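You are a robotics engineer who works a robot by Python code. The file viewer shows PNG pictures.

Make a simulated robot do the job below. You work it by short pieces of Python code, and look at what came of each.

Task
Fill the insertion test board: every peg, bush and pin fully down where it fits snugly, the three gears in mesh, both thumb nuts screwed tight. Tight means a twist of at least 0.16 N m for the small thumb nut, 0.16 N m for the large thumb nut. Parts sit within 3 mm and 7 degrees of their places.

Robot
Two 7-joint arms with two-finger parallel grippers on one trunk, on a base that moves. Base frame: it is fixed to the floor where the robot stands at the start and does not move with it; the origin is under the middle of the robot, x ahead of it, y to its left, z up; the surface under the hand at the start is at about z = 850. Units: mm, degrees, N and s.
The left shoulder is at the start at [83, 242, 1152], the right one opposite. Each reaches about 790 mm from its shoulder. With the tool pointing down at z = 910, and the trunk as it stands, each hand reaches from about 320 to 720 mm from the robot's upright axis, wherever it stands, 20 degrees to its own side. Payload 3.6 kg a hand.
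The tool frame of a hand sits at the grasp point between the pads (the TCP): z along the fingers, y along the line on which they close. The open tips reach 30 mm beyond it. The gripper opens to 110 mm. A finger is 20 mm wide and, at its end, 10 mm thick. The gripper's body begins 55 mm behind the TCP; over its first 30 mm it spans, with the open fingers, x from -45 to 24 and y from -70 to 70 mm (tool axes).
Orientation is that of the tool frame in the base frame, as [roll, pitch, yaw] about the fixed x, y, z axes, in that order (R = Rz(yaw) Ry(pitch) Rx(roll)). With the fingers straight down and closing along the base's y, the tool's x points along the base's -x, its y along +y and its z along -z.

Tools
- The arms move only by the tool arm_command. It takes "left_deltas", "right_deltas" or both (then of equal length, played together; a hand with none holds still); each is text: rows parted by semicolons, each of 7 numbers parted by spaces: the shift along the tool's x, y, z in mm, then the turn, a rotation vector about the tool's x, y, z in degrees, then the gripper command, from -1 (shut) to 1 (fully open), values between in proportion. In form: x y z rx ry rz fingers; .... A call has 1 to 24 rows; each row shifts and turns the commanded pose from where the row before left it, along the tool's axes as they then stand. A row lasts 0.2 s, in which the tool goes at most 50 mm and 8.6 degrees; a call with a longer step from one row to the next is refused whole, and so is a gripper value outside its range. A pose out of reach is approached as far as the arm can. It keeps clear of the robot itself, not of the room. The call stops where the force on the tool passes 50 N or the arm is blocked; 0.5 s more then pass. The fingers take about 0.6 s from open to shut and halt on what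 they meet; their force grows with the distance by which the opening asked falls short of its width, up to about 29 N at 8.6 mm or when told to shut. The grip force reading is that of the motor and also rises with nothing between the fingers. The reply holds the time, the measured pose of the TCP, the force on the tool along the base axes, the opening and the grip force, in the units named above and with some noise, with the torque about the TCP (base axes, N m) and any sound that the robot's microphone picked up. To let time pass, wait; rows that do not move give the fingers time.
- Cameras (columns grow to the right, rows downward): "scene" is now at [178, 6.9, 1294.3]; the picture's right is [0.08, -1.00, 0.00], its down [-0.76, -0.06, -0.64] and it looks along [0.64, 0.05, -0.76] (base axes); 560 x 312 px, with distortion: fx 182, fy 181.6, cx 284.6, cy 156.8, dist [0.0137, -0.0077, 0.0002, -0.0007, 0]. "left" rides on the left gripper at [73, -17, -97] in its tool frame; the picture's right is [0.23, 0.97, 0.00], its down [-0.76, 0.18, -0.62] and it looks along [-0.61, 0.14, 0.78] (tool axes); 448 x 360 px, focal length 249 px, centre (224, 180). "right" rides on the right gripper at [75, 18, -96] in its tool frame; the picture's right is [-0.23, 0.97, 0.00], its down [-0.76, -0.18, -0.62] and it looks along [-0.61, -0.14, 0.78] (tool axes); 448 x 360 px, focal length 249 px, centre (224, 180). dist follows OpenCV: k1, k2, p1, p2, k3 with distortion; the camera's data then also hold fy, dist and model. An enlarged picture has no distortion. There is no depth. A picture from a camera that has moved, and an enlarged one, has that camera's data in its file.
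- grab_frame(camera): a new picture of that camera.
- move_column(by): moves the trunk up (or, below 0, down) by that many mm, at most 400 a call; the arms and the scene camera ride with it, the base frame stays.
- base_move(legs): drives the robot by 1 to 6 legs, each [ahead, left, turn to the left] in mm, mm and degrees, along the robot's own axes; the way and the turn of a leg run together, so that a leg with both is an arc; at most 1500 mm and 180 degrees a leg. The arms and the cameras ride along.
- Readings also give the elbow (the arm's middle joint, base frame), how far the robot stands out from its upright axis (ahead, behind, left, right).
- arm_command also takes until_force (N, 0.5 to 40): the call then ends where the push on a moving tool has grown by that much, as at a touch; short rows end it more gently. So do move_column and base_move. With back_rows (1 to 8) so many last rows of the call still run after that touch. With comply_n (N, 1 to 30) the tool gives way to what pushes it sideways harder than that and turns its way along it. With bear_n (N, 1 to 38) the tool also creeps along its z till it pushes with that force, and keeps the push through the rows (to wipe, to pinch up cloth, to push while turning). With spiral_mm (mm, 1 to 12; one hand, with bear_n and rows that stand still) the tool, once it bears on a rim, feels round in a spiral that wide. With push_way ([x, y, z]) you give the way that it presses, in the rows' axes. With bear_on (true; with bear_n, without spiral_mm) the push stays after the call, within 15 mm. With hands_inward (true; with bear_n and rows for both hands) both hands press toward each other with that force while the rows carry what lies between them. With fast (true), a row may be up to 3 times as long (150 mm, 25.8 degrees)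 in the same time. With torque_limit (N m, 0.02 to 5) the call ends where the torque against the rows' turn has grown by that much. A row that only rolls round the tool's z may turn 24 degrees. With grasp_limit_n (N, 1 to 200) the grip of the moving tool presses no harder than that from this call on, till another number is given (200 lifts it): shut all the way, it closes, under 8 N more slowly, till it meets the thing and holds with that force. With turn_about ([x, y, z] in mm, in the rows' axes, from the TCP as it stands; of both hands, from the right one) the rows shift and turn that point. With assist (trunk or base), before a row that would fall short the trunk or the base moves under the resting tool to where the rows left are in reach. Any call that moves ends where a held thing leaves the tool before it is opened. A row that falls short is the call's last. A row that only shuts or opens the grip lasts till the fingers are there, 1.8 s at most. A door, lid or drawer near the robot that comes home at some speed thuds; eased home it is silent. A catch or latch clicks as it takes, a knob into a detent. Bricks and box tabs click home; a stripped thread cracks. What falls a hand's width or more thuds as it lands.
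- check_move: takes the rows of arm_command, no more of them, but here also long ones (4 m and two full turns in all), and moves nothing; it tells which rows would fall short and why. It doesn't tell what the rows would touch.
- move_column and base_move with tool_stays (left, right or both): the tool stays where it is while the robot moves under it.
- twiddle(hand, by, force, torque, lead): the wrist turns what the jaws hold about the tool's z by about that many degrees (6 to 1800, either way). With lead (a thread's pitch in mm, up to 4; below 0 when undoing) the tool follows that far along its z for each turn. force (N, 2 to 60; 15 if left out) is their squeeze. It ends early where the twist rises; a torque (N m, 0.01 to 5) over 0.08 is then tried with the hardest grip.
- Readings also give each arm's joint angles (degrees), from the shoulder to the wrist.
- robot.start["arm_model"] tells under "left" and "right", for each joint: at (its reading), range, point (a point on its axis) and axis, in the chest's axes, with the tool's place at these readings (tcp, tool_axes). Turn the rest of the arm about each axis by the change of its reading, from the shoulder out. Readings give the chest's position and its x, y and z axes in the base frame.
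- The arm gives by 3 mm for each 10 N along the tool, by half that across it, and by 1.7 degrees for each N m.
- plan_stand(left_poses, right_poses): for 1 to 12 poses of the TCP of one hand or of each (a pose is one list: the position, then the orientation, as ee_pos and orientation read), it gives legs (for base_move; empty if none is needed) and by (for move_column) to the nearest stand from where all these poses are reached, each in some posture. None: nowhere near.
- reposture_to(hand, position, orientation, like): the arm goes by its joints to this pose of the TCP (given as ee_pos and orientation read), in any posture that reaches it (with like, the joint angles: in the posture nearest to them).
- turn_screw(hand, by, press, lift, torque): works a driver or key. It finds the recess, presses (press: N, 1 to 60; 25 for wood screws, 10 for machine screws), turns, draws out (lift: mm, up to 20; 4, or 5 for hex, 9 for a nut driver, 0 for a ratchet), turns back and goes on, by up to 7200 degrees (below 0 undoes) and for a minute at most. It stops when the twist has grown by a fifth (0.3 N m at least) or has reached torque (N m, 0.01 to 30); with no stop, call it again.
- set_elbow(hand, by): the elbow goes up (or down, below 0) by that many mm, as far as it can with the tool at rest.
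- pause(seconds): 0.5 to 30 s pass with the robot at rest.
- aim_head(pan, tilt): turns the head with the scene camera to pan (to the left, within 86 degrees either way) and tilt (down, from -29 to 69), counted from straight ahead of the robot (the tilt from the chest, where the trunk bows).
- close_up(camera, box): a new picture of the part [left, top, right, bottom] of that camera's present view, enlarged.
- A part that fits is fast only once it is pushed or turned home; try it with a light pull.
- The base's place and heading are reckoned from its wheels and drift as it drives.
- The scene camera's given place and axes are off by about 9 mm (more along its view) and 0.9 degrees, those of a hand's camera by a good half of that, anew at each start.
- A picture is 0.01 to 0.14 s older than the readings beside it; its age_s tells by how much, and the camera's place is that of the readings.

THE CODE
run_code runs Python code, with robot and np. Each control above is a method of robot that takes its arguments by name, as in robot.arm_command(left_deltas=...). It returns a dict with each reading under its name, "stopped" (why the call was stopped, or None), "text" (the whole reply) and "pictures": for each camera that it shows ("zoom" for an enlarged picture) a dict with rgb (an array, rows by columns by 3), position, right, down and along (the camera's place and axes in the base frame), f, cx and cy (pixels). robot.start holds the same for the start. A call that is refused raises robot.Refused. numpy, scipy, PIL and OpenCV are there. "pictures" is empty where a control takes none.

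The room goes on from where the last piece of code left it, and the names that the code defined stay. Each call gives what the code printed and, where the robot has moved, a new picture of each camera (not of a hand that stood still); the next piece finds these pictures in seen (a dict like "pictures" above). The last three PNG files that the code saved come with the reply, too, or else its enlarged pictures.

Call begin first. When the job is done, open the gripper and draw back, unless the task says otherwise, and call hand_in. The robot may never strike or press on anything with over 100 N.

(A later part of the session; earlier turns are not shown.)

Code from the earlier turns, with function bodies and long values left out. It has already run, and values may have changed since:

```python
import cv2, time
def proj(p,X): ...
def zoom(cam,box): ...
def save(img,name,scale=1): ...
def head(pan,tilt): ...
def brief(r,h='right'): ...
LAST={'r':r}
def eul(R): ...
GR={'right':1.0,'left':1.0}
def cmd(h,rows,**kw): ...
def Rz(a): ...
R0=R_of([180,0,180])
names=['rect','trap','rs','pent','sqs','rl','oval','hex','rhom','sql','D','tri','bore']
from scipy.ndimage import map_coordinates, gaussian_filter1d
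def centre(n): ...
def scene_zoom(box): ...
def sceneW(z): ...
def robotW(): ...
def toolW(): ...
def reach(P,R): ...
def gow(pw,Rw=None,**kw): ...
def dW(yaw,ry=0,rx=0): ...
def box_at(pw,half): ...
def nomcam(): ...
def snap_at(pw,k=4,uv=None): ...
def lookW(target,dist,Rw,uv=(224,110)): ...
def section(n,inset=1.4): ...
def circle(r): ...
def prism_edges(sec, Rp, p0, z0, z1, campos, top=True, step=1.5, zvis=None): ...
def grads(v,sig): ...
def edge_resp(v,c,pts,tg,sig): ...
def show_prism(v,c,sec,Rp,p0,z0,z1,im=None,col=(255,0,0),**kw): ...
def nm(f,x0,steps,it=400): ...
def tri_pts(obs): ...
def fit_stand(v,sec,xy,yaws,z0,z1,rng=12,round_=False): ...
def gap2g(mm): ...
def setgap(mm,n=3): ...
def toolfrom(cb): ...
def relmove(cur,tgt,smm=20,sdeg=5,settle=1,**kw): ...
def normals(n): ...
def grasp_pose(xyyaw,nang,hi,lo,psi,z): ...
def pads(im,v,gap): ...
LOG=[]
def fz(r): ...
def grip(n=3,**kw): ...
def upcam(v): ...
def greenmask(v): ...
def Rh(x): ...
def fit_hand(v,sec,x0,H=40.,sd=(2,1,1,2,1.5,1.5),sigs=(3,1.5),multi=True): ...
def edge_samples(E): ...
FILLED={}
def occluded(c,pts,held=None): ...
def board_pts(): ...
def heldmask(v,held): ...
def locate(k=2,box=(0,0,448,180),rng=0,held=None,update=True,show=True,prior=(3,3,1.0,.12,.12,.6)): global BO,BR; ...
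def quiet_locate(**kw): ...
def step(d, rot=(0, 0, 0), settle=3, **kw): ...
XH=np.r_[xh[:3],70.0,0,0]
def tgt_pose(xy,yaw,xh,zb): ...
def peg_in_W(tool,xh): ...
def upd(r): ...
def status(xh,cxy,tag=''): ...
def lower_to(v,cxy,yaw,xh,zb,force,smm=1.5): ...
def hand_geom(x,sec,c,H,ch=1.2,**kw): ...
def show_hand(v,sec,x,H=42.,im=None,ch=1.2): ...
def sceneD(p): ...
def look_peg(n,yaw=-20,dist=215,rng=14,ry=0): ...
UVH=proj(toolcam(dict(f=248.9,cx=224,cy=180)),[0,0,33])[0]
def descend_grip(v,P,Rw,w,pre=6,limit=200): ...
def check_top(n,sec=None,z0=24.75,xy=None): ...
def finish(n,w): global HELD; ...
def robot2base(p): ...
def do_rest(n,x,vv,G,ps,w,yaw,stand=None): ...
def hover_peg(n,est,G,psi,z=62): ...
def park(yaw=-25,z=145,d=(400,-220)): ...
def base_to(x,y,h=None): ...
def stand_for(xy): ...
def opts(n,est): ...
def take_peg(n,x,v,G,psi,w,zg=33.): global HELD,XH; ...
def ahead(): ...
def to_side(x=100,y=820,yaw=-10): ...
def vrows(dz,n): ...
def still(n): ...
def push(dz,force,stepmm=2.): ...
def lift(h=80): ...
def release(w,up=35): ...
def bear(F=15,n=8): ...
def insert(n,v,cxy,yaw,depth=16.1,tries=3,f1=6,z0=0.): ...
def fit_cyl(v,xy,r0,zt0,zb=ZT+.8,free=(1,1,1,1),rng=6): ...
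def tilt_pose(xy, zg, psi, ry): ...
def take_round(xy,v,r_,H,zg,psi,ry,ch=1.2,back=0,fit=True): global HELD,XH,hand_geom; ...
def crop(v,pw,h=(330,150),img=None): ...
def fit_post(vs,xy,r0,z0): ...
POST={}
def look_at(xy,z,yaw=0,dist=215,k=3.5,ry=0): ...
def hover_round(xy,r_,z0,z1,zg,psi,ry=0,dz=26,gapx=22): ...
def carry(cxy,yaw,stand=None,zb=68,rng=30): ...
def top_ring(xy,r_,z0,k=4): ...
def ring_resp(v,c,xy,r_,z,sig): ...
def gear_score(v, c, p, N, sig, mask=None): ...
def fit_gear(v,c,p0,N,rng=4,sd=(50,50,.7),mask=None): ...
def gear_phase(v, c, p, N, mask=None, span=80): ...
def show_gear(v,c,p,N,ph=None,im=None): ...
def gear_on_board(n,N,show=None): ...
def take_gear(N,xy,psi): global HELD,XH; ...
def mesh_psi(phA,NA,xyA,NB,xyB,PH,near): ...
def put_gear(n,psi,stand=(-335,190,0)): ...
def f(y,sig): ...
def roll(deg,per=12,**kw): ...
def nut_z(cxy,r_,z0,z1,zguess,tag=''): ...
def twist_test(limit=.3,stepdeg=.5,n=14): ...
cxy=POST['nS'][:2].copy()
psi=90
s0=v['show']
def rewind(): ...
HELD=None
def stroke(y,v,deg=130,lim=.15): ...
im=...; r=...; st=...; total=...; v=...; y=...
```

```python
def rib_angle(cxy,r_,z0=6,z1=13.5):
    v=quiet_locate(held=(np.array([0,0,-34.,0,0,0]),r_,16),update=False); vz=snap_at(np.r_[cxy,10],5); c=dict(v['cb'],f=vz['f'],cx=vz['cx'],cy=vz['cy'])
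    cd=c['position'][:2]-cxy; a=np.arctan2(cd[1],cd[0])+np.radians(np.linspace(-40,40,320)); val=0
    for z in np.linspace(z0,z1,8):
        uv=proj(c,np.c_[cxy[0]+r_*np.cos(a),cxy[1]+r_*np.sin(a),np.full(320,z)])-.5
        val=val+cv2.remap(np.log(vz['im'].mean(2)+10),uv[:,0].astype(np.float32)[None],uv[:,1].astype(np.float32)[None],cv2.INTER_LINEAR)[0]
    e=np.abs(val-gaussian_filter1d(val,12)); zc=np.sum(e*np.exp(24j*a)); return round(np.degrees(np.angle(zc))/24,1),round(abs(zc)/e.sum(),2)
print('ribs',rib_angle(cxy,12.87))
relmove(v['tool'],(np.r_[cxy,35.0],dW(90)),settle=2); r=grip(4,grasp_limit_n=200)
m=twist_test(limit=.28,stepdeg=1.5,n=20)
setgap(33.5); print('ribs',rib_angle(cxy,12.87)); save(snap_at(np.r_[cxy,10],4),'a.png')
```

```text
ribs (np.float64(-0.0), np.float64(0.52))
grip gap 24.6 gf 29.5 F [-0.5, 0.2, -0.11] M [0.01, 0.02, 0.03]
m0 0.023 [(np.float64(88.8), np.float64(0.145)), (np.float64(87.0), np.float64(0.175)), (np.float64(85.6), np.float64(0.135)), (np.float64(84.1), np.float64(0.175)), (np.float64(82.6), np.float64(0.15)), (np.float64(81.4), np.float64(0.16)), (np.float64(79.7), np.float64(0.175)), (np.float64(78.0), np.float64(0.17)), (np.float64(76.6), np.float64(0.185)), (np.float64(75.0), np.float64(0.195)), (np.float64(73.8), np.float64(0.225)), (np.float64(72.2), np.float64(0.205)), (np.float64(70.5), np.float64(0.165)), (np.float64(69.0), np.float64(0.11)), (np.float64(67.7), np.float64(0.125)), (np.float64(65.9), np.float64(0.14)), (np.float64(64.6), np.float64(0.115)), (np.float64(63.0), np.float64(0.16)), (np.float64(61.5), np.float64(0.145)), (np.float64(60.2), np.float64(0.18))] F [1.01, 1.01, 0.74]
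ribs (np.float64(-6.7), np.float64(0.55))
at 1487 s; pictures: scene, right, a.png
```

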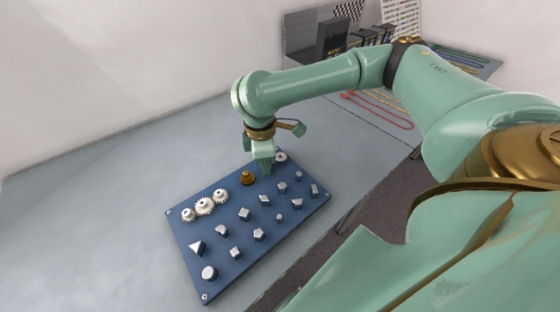

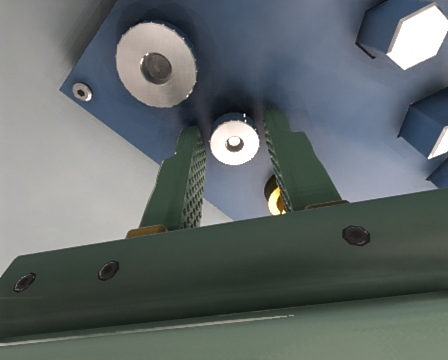

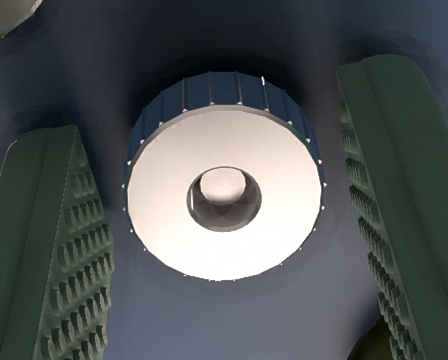

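```python
y,v,im=rewind(); print('ribs',rib_angle(cxy,12.87))
relmove(v['tool'],(np.r_[cxy,34.3],dW(90)),settle=2)
print('free Mz',np.mean([upd(robot.pause(seconds=.5))['right_moment'][2] for _ in range(8)]))
r=grip(4,grasp_limit_n=200); print('ribs',rib_angle(cxy,12.87))
for i in range(14):
    r=cmd('right',[[0,0,0,0,0,1.5,-1]]+still(2)); ms=[r['right_moment'][2]]+[upd(robot.pause(seconds=.5))['right_moment'][2] for _ in range(3)]
    print(round(eul(toolW()[1]@R0.T)[2],1),round(np.mean(ms),3),ms,'gap',r['right_finger_gap'],'ribs',rib_angle(cxy,12.87))
setgap(33.5); print('ribs',rib_angle(cxy,12.87)); save(snap_at(np.r_[cxy,10],4),'a.png')
```

```text
nut [-0.07 -0.11  0.01] -0.405 tool [-0.01  0.33 34.61] [ 0.05  0.1  90.16] n 32
ribs (np.float64(-6.1), np.float64(0.51))
free Mz 0.0012500000000000002
grip gap 24.7 gf 28.8 F [-0.84, 0.33, 0.1] M [-0.05, 0.0, 0.01]
ribs (np.float64(-6.6), np.float64(0.5))
88.9 0.232 [0.22, 0.25, 0.23, 0.23] gap 24.7 ribs (np.float64(-6.8), np.float64(0.49))
87.3 0.185 [0.24, 0.16, 0.21, 0.13] gap 24.7 ribs (np.float64(-7.0), np.float64(0.55))
86.1 0.225 [0.26, 0.22, 0.19, 0.23] gap 24.7 ribs (np.float64(-7.1), np.float64(0.55))
84.4 0.235 [0.24, 0.23, 0.24, 0.23] gap 24.7 ribs (np.float64(6.8), np.float64(0.57))
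82.8 0.222 [0.23, 0.21, 0.23, 0.22] gap 24.7 ribs (np.float64(5.2), np.float64(0.58))
81.2 0.217 [0.21, 0.24, 0.22, 0.2] gap 24.7 ribs (np.float64(-3.3), np.float64(0.1))
80.0 0.19 [0.19, 0.18, 0.18, 0.21] gap 24.7 ribs (np.float64(-3.9), np.float64(0.05))
78.1 0.13 [0.16, 0.12, 0.08, 0.16] gap 24.9 ribs (np.float64(5.2), np.float64(0.53))
76.9 0.173 [0.16, 0.18, 0.18, 0.17] gap 24.9 ribs (np.float64(-5.4), np.float64(0.16))
75.1 0.165 [0.18, 0.14, 0.16, 0.18] gap 25.4 ribs (np.float64(0.9), np.float64(0.43))
73.9 0.17 [0.19, 0.16, 0.18, 0.15] gap 25.2 ribs (np.float64(4.5), np.float64(0.46))
72.2 0.165 [0.2, 0.17, 0.13, 0.16] gap 25.1 ribs (np.float64(-0.7), np.float64(0.43))
71.0 0.198 [0.22, 0.22, 0.17, 0.18] gap 25.1 ribs (np.float64(-5.0), np.float64(0.2))
69.2 0.198 [0.2, 0.21, 0.21, 0.17] gap 25.1 ribs (np.float64(0.6), np.float64(0.33))
ribs (np.float64(-1.9), np.float64(0.39))
at 1528 s; pictures: scene, right, a.png
```

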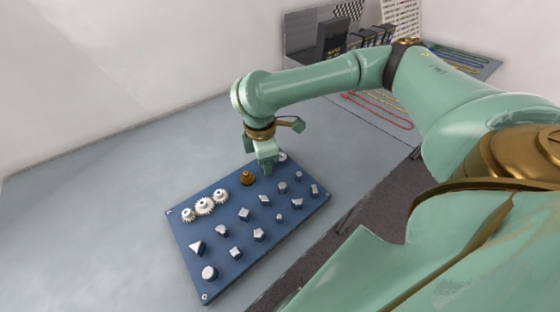

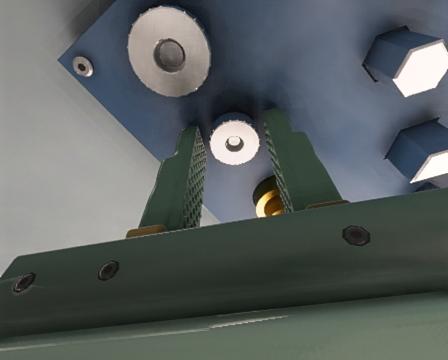

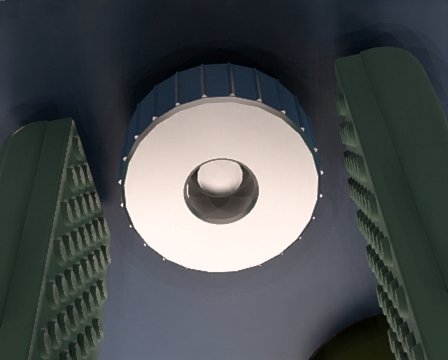

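```python
y,v,im=rewind(); print('ribs',rib_angle(cxy,12.87))
relmove(v['tool'],(np.r_[cxy,34.3],dW(90)),settle=2)
r=grip(4,grasp_limit_n=200); print('ribs',rib_angle(cxy,12.87)); ims=[snap_at(np.r_[cxy,10],4)['rgb']]
for i in range(3):
    r=cmd('right',[[0,0,0,0,0,1.0,-1]]+still(2)); ms=[r['right_moment'][2]]+[upd(robot.pause(seconds=.5))['right_moment'][2] for _ in range(5)]
    print(round(eul(toolW()[1]@R0.T)[2],1),round(np.mean(ms),3),ms,'gap',r['right_finger_gap'],'ribs',rib_angle(cxy,12.87))
ims.append(snap_at(np.r_[cxy,10],4)['rgb'])
setgap(33.5); print('ribs',rib_angle(cxy,12.87)); save(np.hstack(ims),'a.png')
print([ (l['clock'],{k:x for k,x in l.items() if 'sound' in k or 'hear' in k}) for l in LOG if any(w_ in l['text'] for w_ in('sound','crack','thud','click','hear'))])
```

```text
nut [-0.05 -0.07 -0.1 ] -0.391 tool [ 0.25 -1.14 34.05] [-0.15 -0.11 90.14] n 30
ribs (np.float64(5.3), np.float64(0.46))
grip gap 24.8 gf 29.3 F [0.6, -1.31, 0.24] M [-0.04, -0.02, 0.0]
ribs (np.float64(5.0), np.float64(0.45))
89.6 0.157 [0.14, 0.17, 0.17, 0.14, 0.15, 0.17] gap 24.8 ribs (np.float64(7.0), np.float64(0.42))
88.1 0.117 [0.2, 0.1, 0.14, 0.08, 0.1, 0.08] gap 24.9 ribs (np.float64(6.1), np.float64(0.49))
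87.1 0.203 [0.19, 0.21, 0.19, 0.22, 0.23, 0.18] gap 24.9 ribs (np.float64(5.9), np.float64(0.5))
ribs (np.float64(6.8), np.float64(0.52))
[]
at 1544 s; pictures: scene, right, a.png
```

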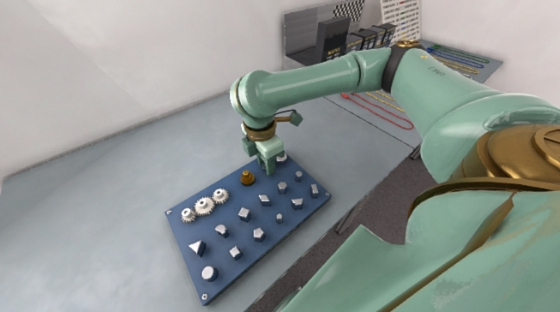

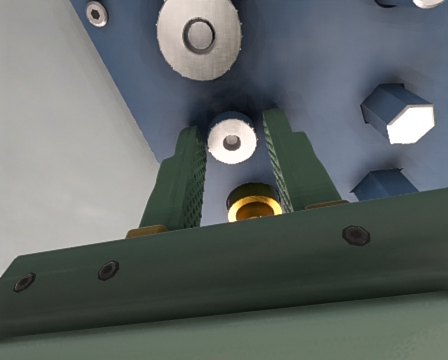

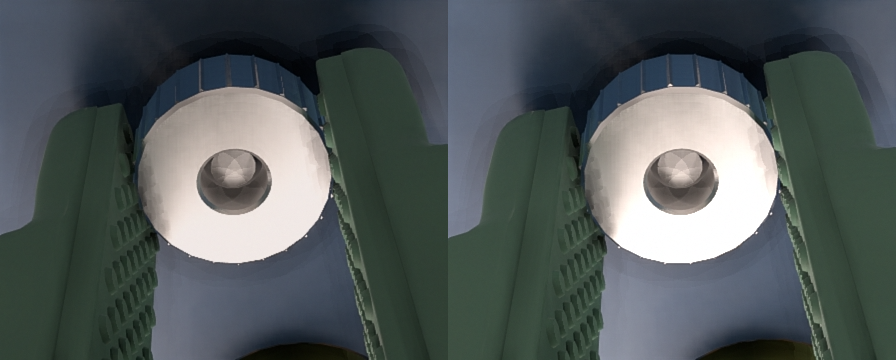

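```python
FILLED['nutS']=(POST['nS'][:2],14,16)
cmd('right',vrows(10,2)+vrows(70,3)+still(1)); gow(np.r_[toolW()[0][:2],160]); gow([80,-60,170],dW(13)); setgap(110)
base_to(-470,200,0); FV=[]
for tgt in ([35,-75,0],[35,75,0]):
    Rw=dW(13,-5); gow(lookW(tgt,300,Rw,uv=(224,105)),Rw); upd(robot.pause(seconds=.5)); FV.append(locate(k=4,box=(0,0,448,180),rng=12,show=False))
for n in names[:12]:
    cxy=centre(n); v=FV[int(cxy[1]>0)]; c=v['cb']; sec=section(n); rnd=not sec[1].any(); outs=[]
    def f(y,sig):
        pts,tg,kd=prism_edges(sec,Rz(0 if rnd else y[3]),np.array([y[0],y[1],0]),0,y[2],c['position'],step=.7); m=kd!=1
        return -edge_resp(v,c,pts[m],tg[m],sig).mean()+.002*np.sum((y[:2]-cxy)**2)/.04
    for z in (23,25,27,30):
        y=np.r_[cxy,z,0]
        for sig in(2,1): y,e=nm(lambda y:f(y,sig),y,[.2,.2,.5,1],150)
        outs.append((e,y))
    e,y=min(outs,key=lambda t:t[0]); print(n,y[:2]-cxy,'rim z %.1f'%y[2],'turn %.1f'%(0 if rnd else y[3]))
save(np.vstack([np.clip(v['im'][:,300:1640]*1.1,0,255).astype(np.uint8) for v in FV]),'a.png')
```

```text
coarse [3.  1.5 0. ] 0.296 0.111
  locate: 174/195/243 pts, med 0.038, corr [2.28 0.76 0.56] [-0.07  0.01  0.11] tool [-21.79 -74.14 182.1 ] [-0.09 -5.06 13.22]
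  coarse [0. 0. 0.] 0.323 0.106
  locate: 232/248/251 pts, med 0.035, corr [0.67 0.72 0.55] [ 0.1   0.1  -0.04] tool [-22.76  79.84 180.79] [-0.16 -4.85 12.67]
rect [0.11 0.07] rim z 24.8 turn 0.0
trap [ 0.1  -0.11] rim z 24.0 turn 0.9
rs [ 0.17 -0.16] rim z 25.1 turn 0.0
pent [-0.04 -0.04] rim z 24.8 turn -0.4
sqs [0.26 0.2 ] rim z 24.0 turn 0.5
rl [ 0.05 -0.1 ] rim z 25.7 turn 0.0
rm [0.06 0.09] rim z 24.6 turn 0.0
hex [0.04 0.07] rim z 24.9 turn 1.2
rhom [0.04 0.03] rim z 25.1 turn -0.7
sql [0.05 0.15] rim z 25.1 turn -0.2
D [0.11 0.11] rim z 25.0 turn -0.1
tri [-0.02  0.2 ] rim z 25.5 turn 0.2
at 1555 s; pictures: scene, right, left, a.png
```

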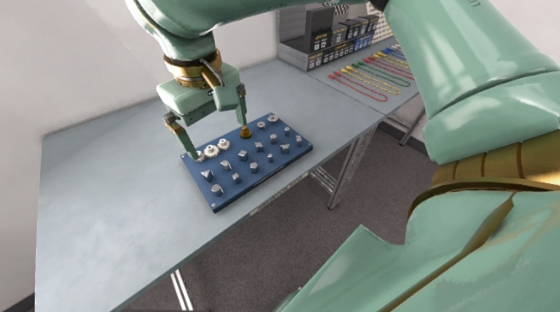

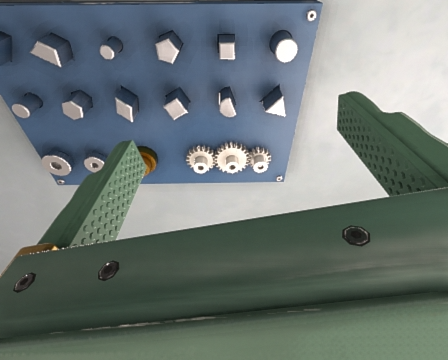

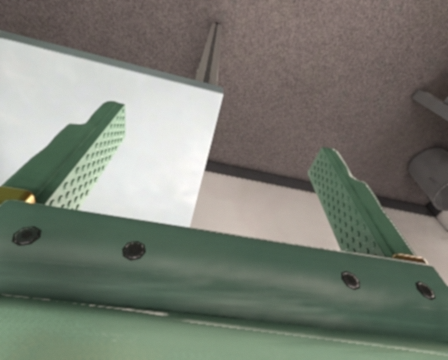

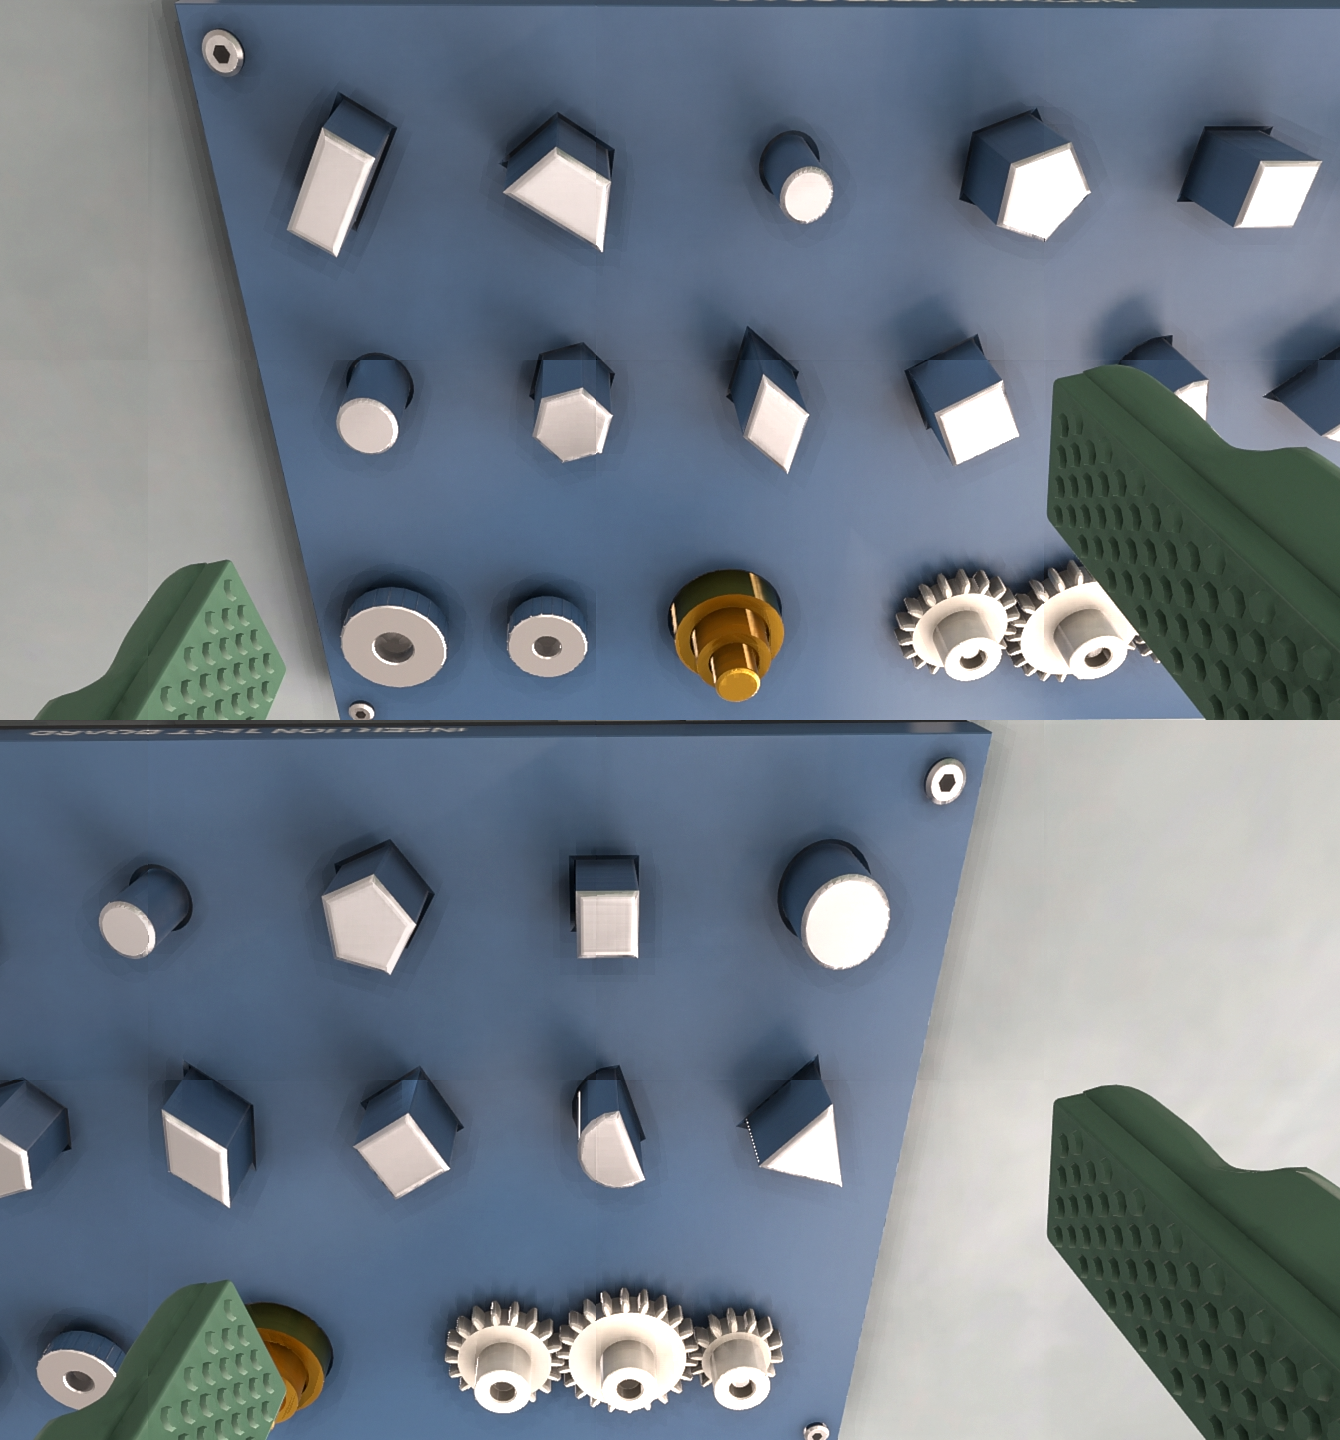

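```python
v=FV[0]; c=v['cb']
def zon(uv,xy):
    zs=np.arange(-5,60,.05); d=np.linalg.norm(proj(c,np.c_[np.tile(xy,(len(zs),1)),zs])-uv,axis=1); return round(zs[d.argmin()],1),round(d.min(),1)
print('pin top',zon(np.array([738+300.5,684.5]),centre('bore')),'(52-16=36)')
for n,xy,r_,zz in (('bushL',centre('bore'),17.9,(8,18)),('bushS',centre('bore'),11.85,(19,29)),('nutL',POST['nL'][:2],17.03,(11,20)),('nutS',POST['nS'][:2],12.87,(11,20))):
    print(n,max((round(ring_resp(v,c,xy,r_,z,1),3),round(z,1)) for z in np.arange(*zz,.1)))
gow([-60,-60,260],dW(0)); base_to(-620,120,0); h=head(-5,42)
z=zoom('scene',[150,70,440,232]); save(z,'a.png',2); brief(LAST['r']); print(LAST['r']['left_finger_gap'],max(np.linalg.norm(l['right_force']) for l in LOG))
```

```text
pin top (np.float64(35.3), np.float64(1.1)) (52-16=36)
bushL (np.float64(0.279), np.float64(11.9))
bushS (np.float64(0.181), np.float64(24.5))
nutL (np.float64(0.458), np.float64(15.5))
nutS (np.float64(0.42), np.float64(15.2))
t 1558.8 stop None right pos [-202.4, -30.4, 1130.2] ori [179.9, -0.1, 142.7] F [-0.1, 0.9, -0.6] M [0.0, 0.01, 0.04] gap 109.8 gf 0.1 base [-370.4, 429.7, -36.7]
110.1 17.44276354251241
at 1560 s; pictures: scene, right, left, a.png
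```

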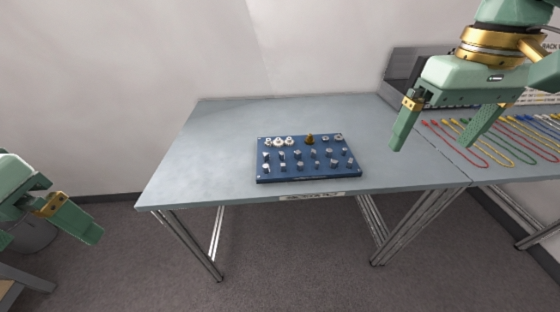

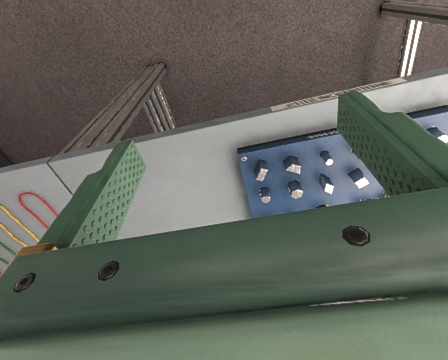

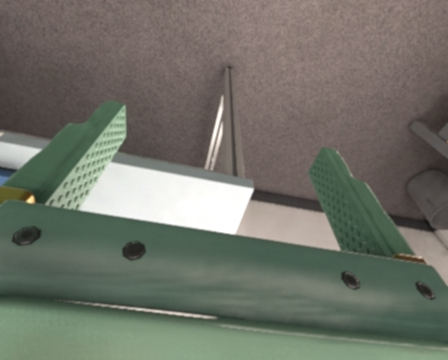

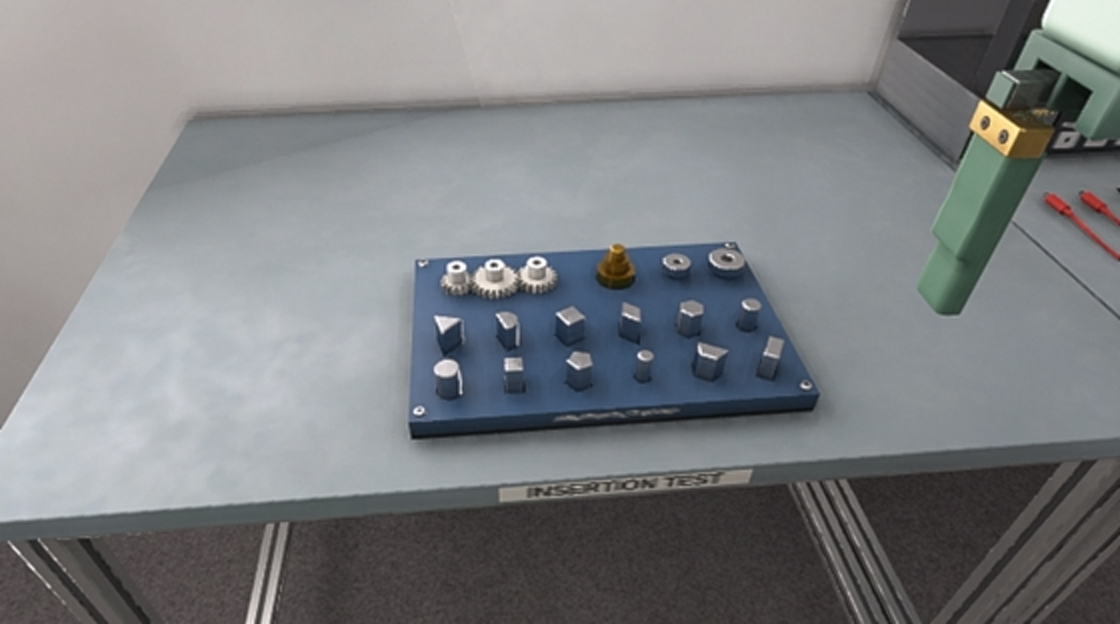

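Request:
hand_in()

```text
Handed in.
```

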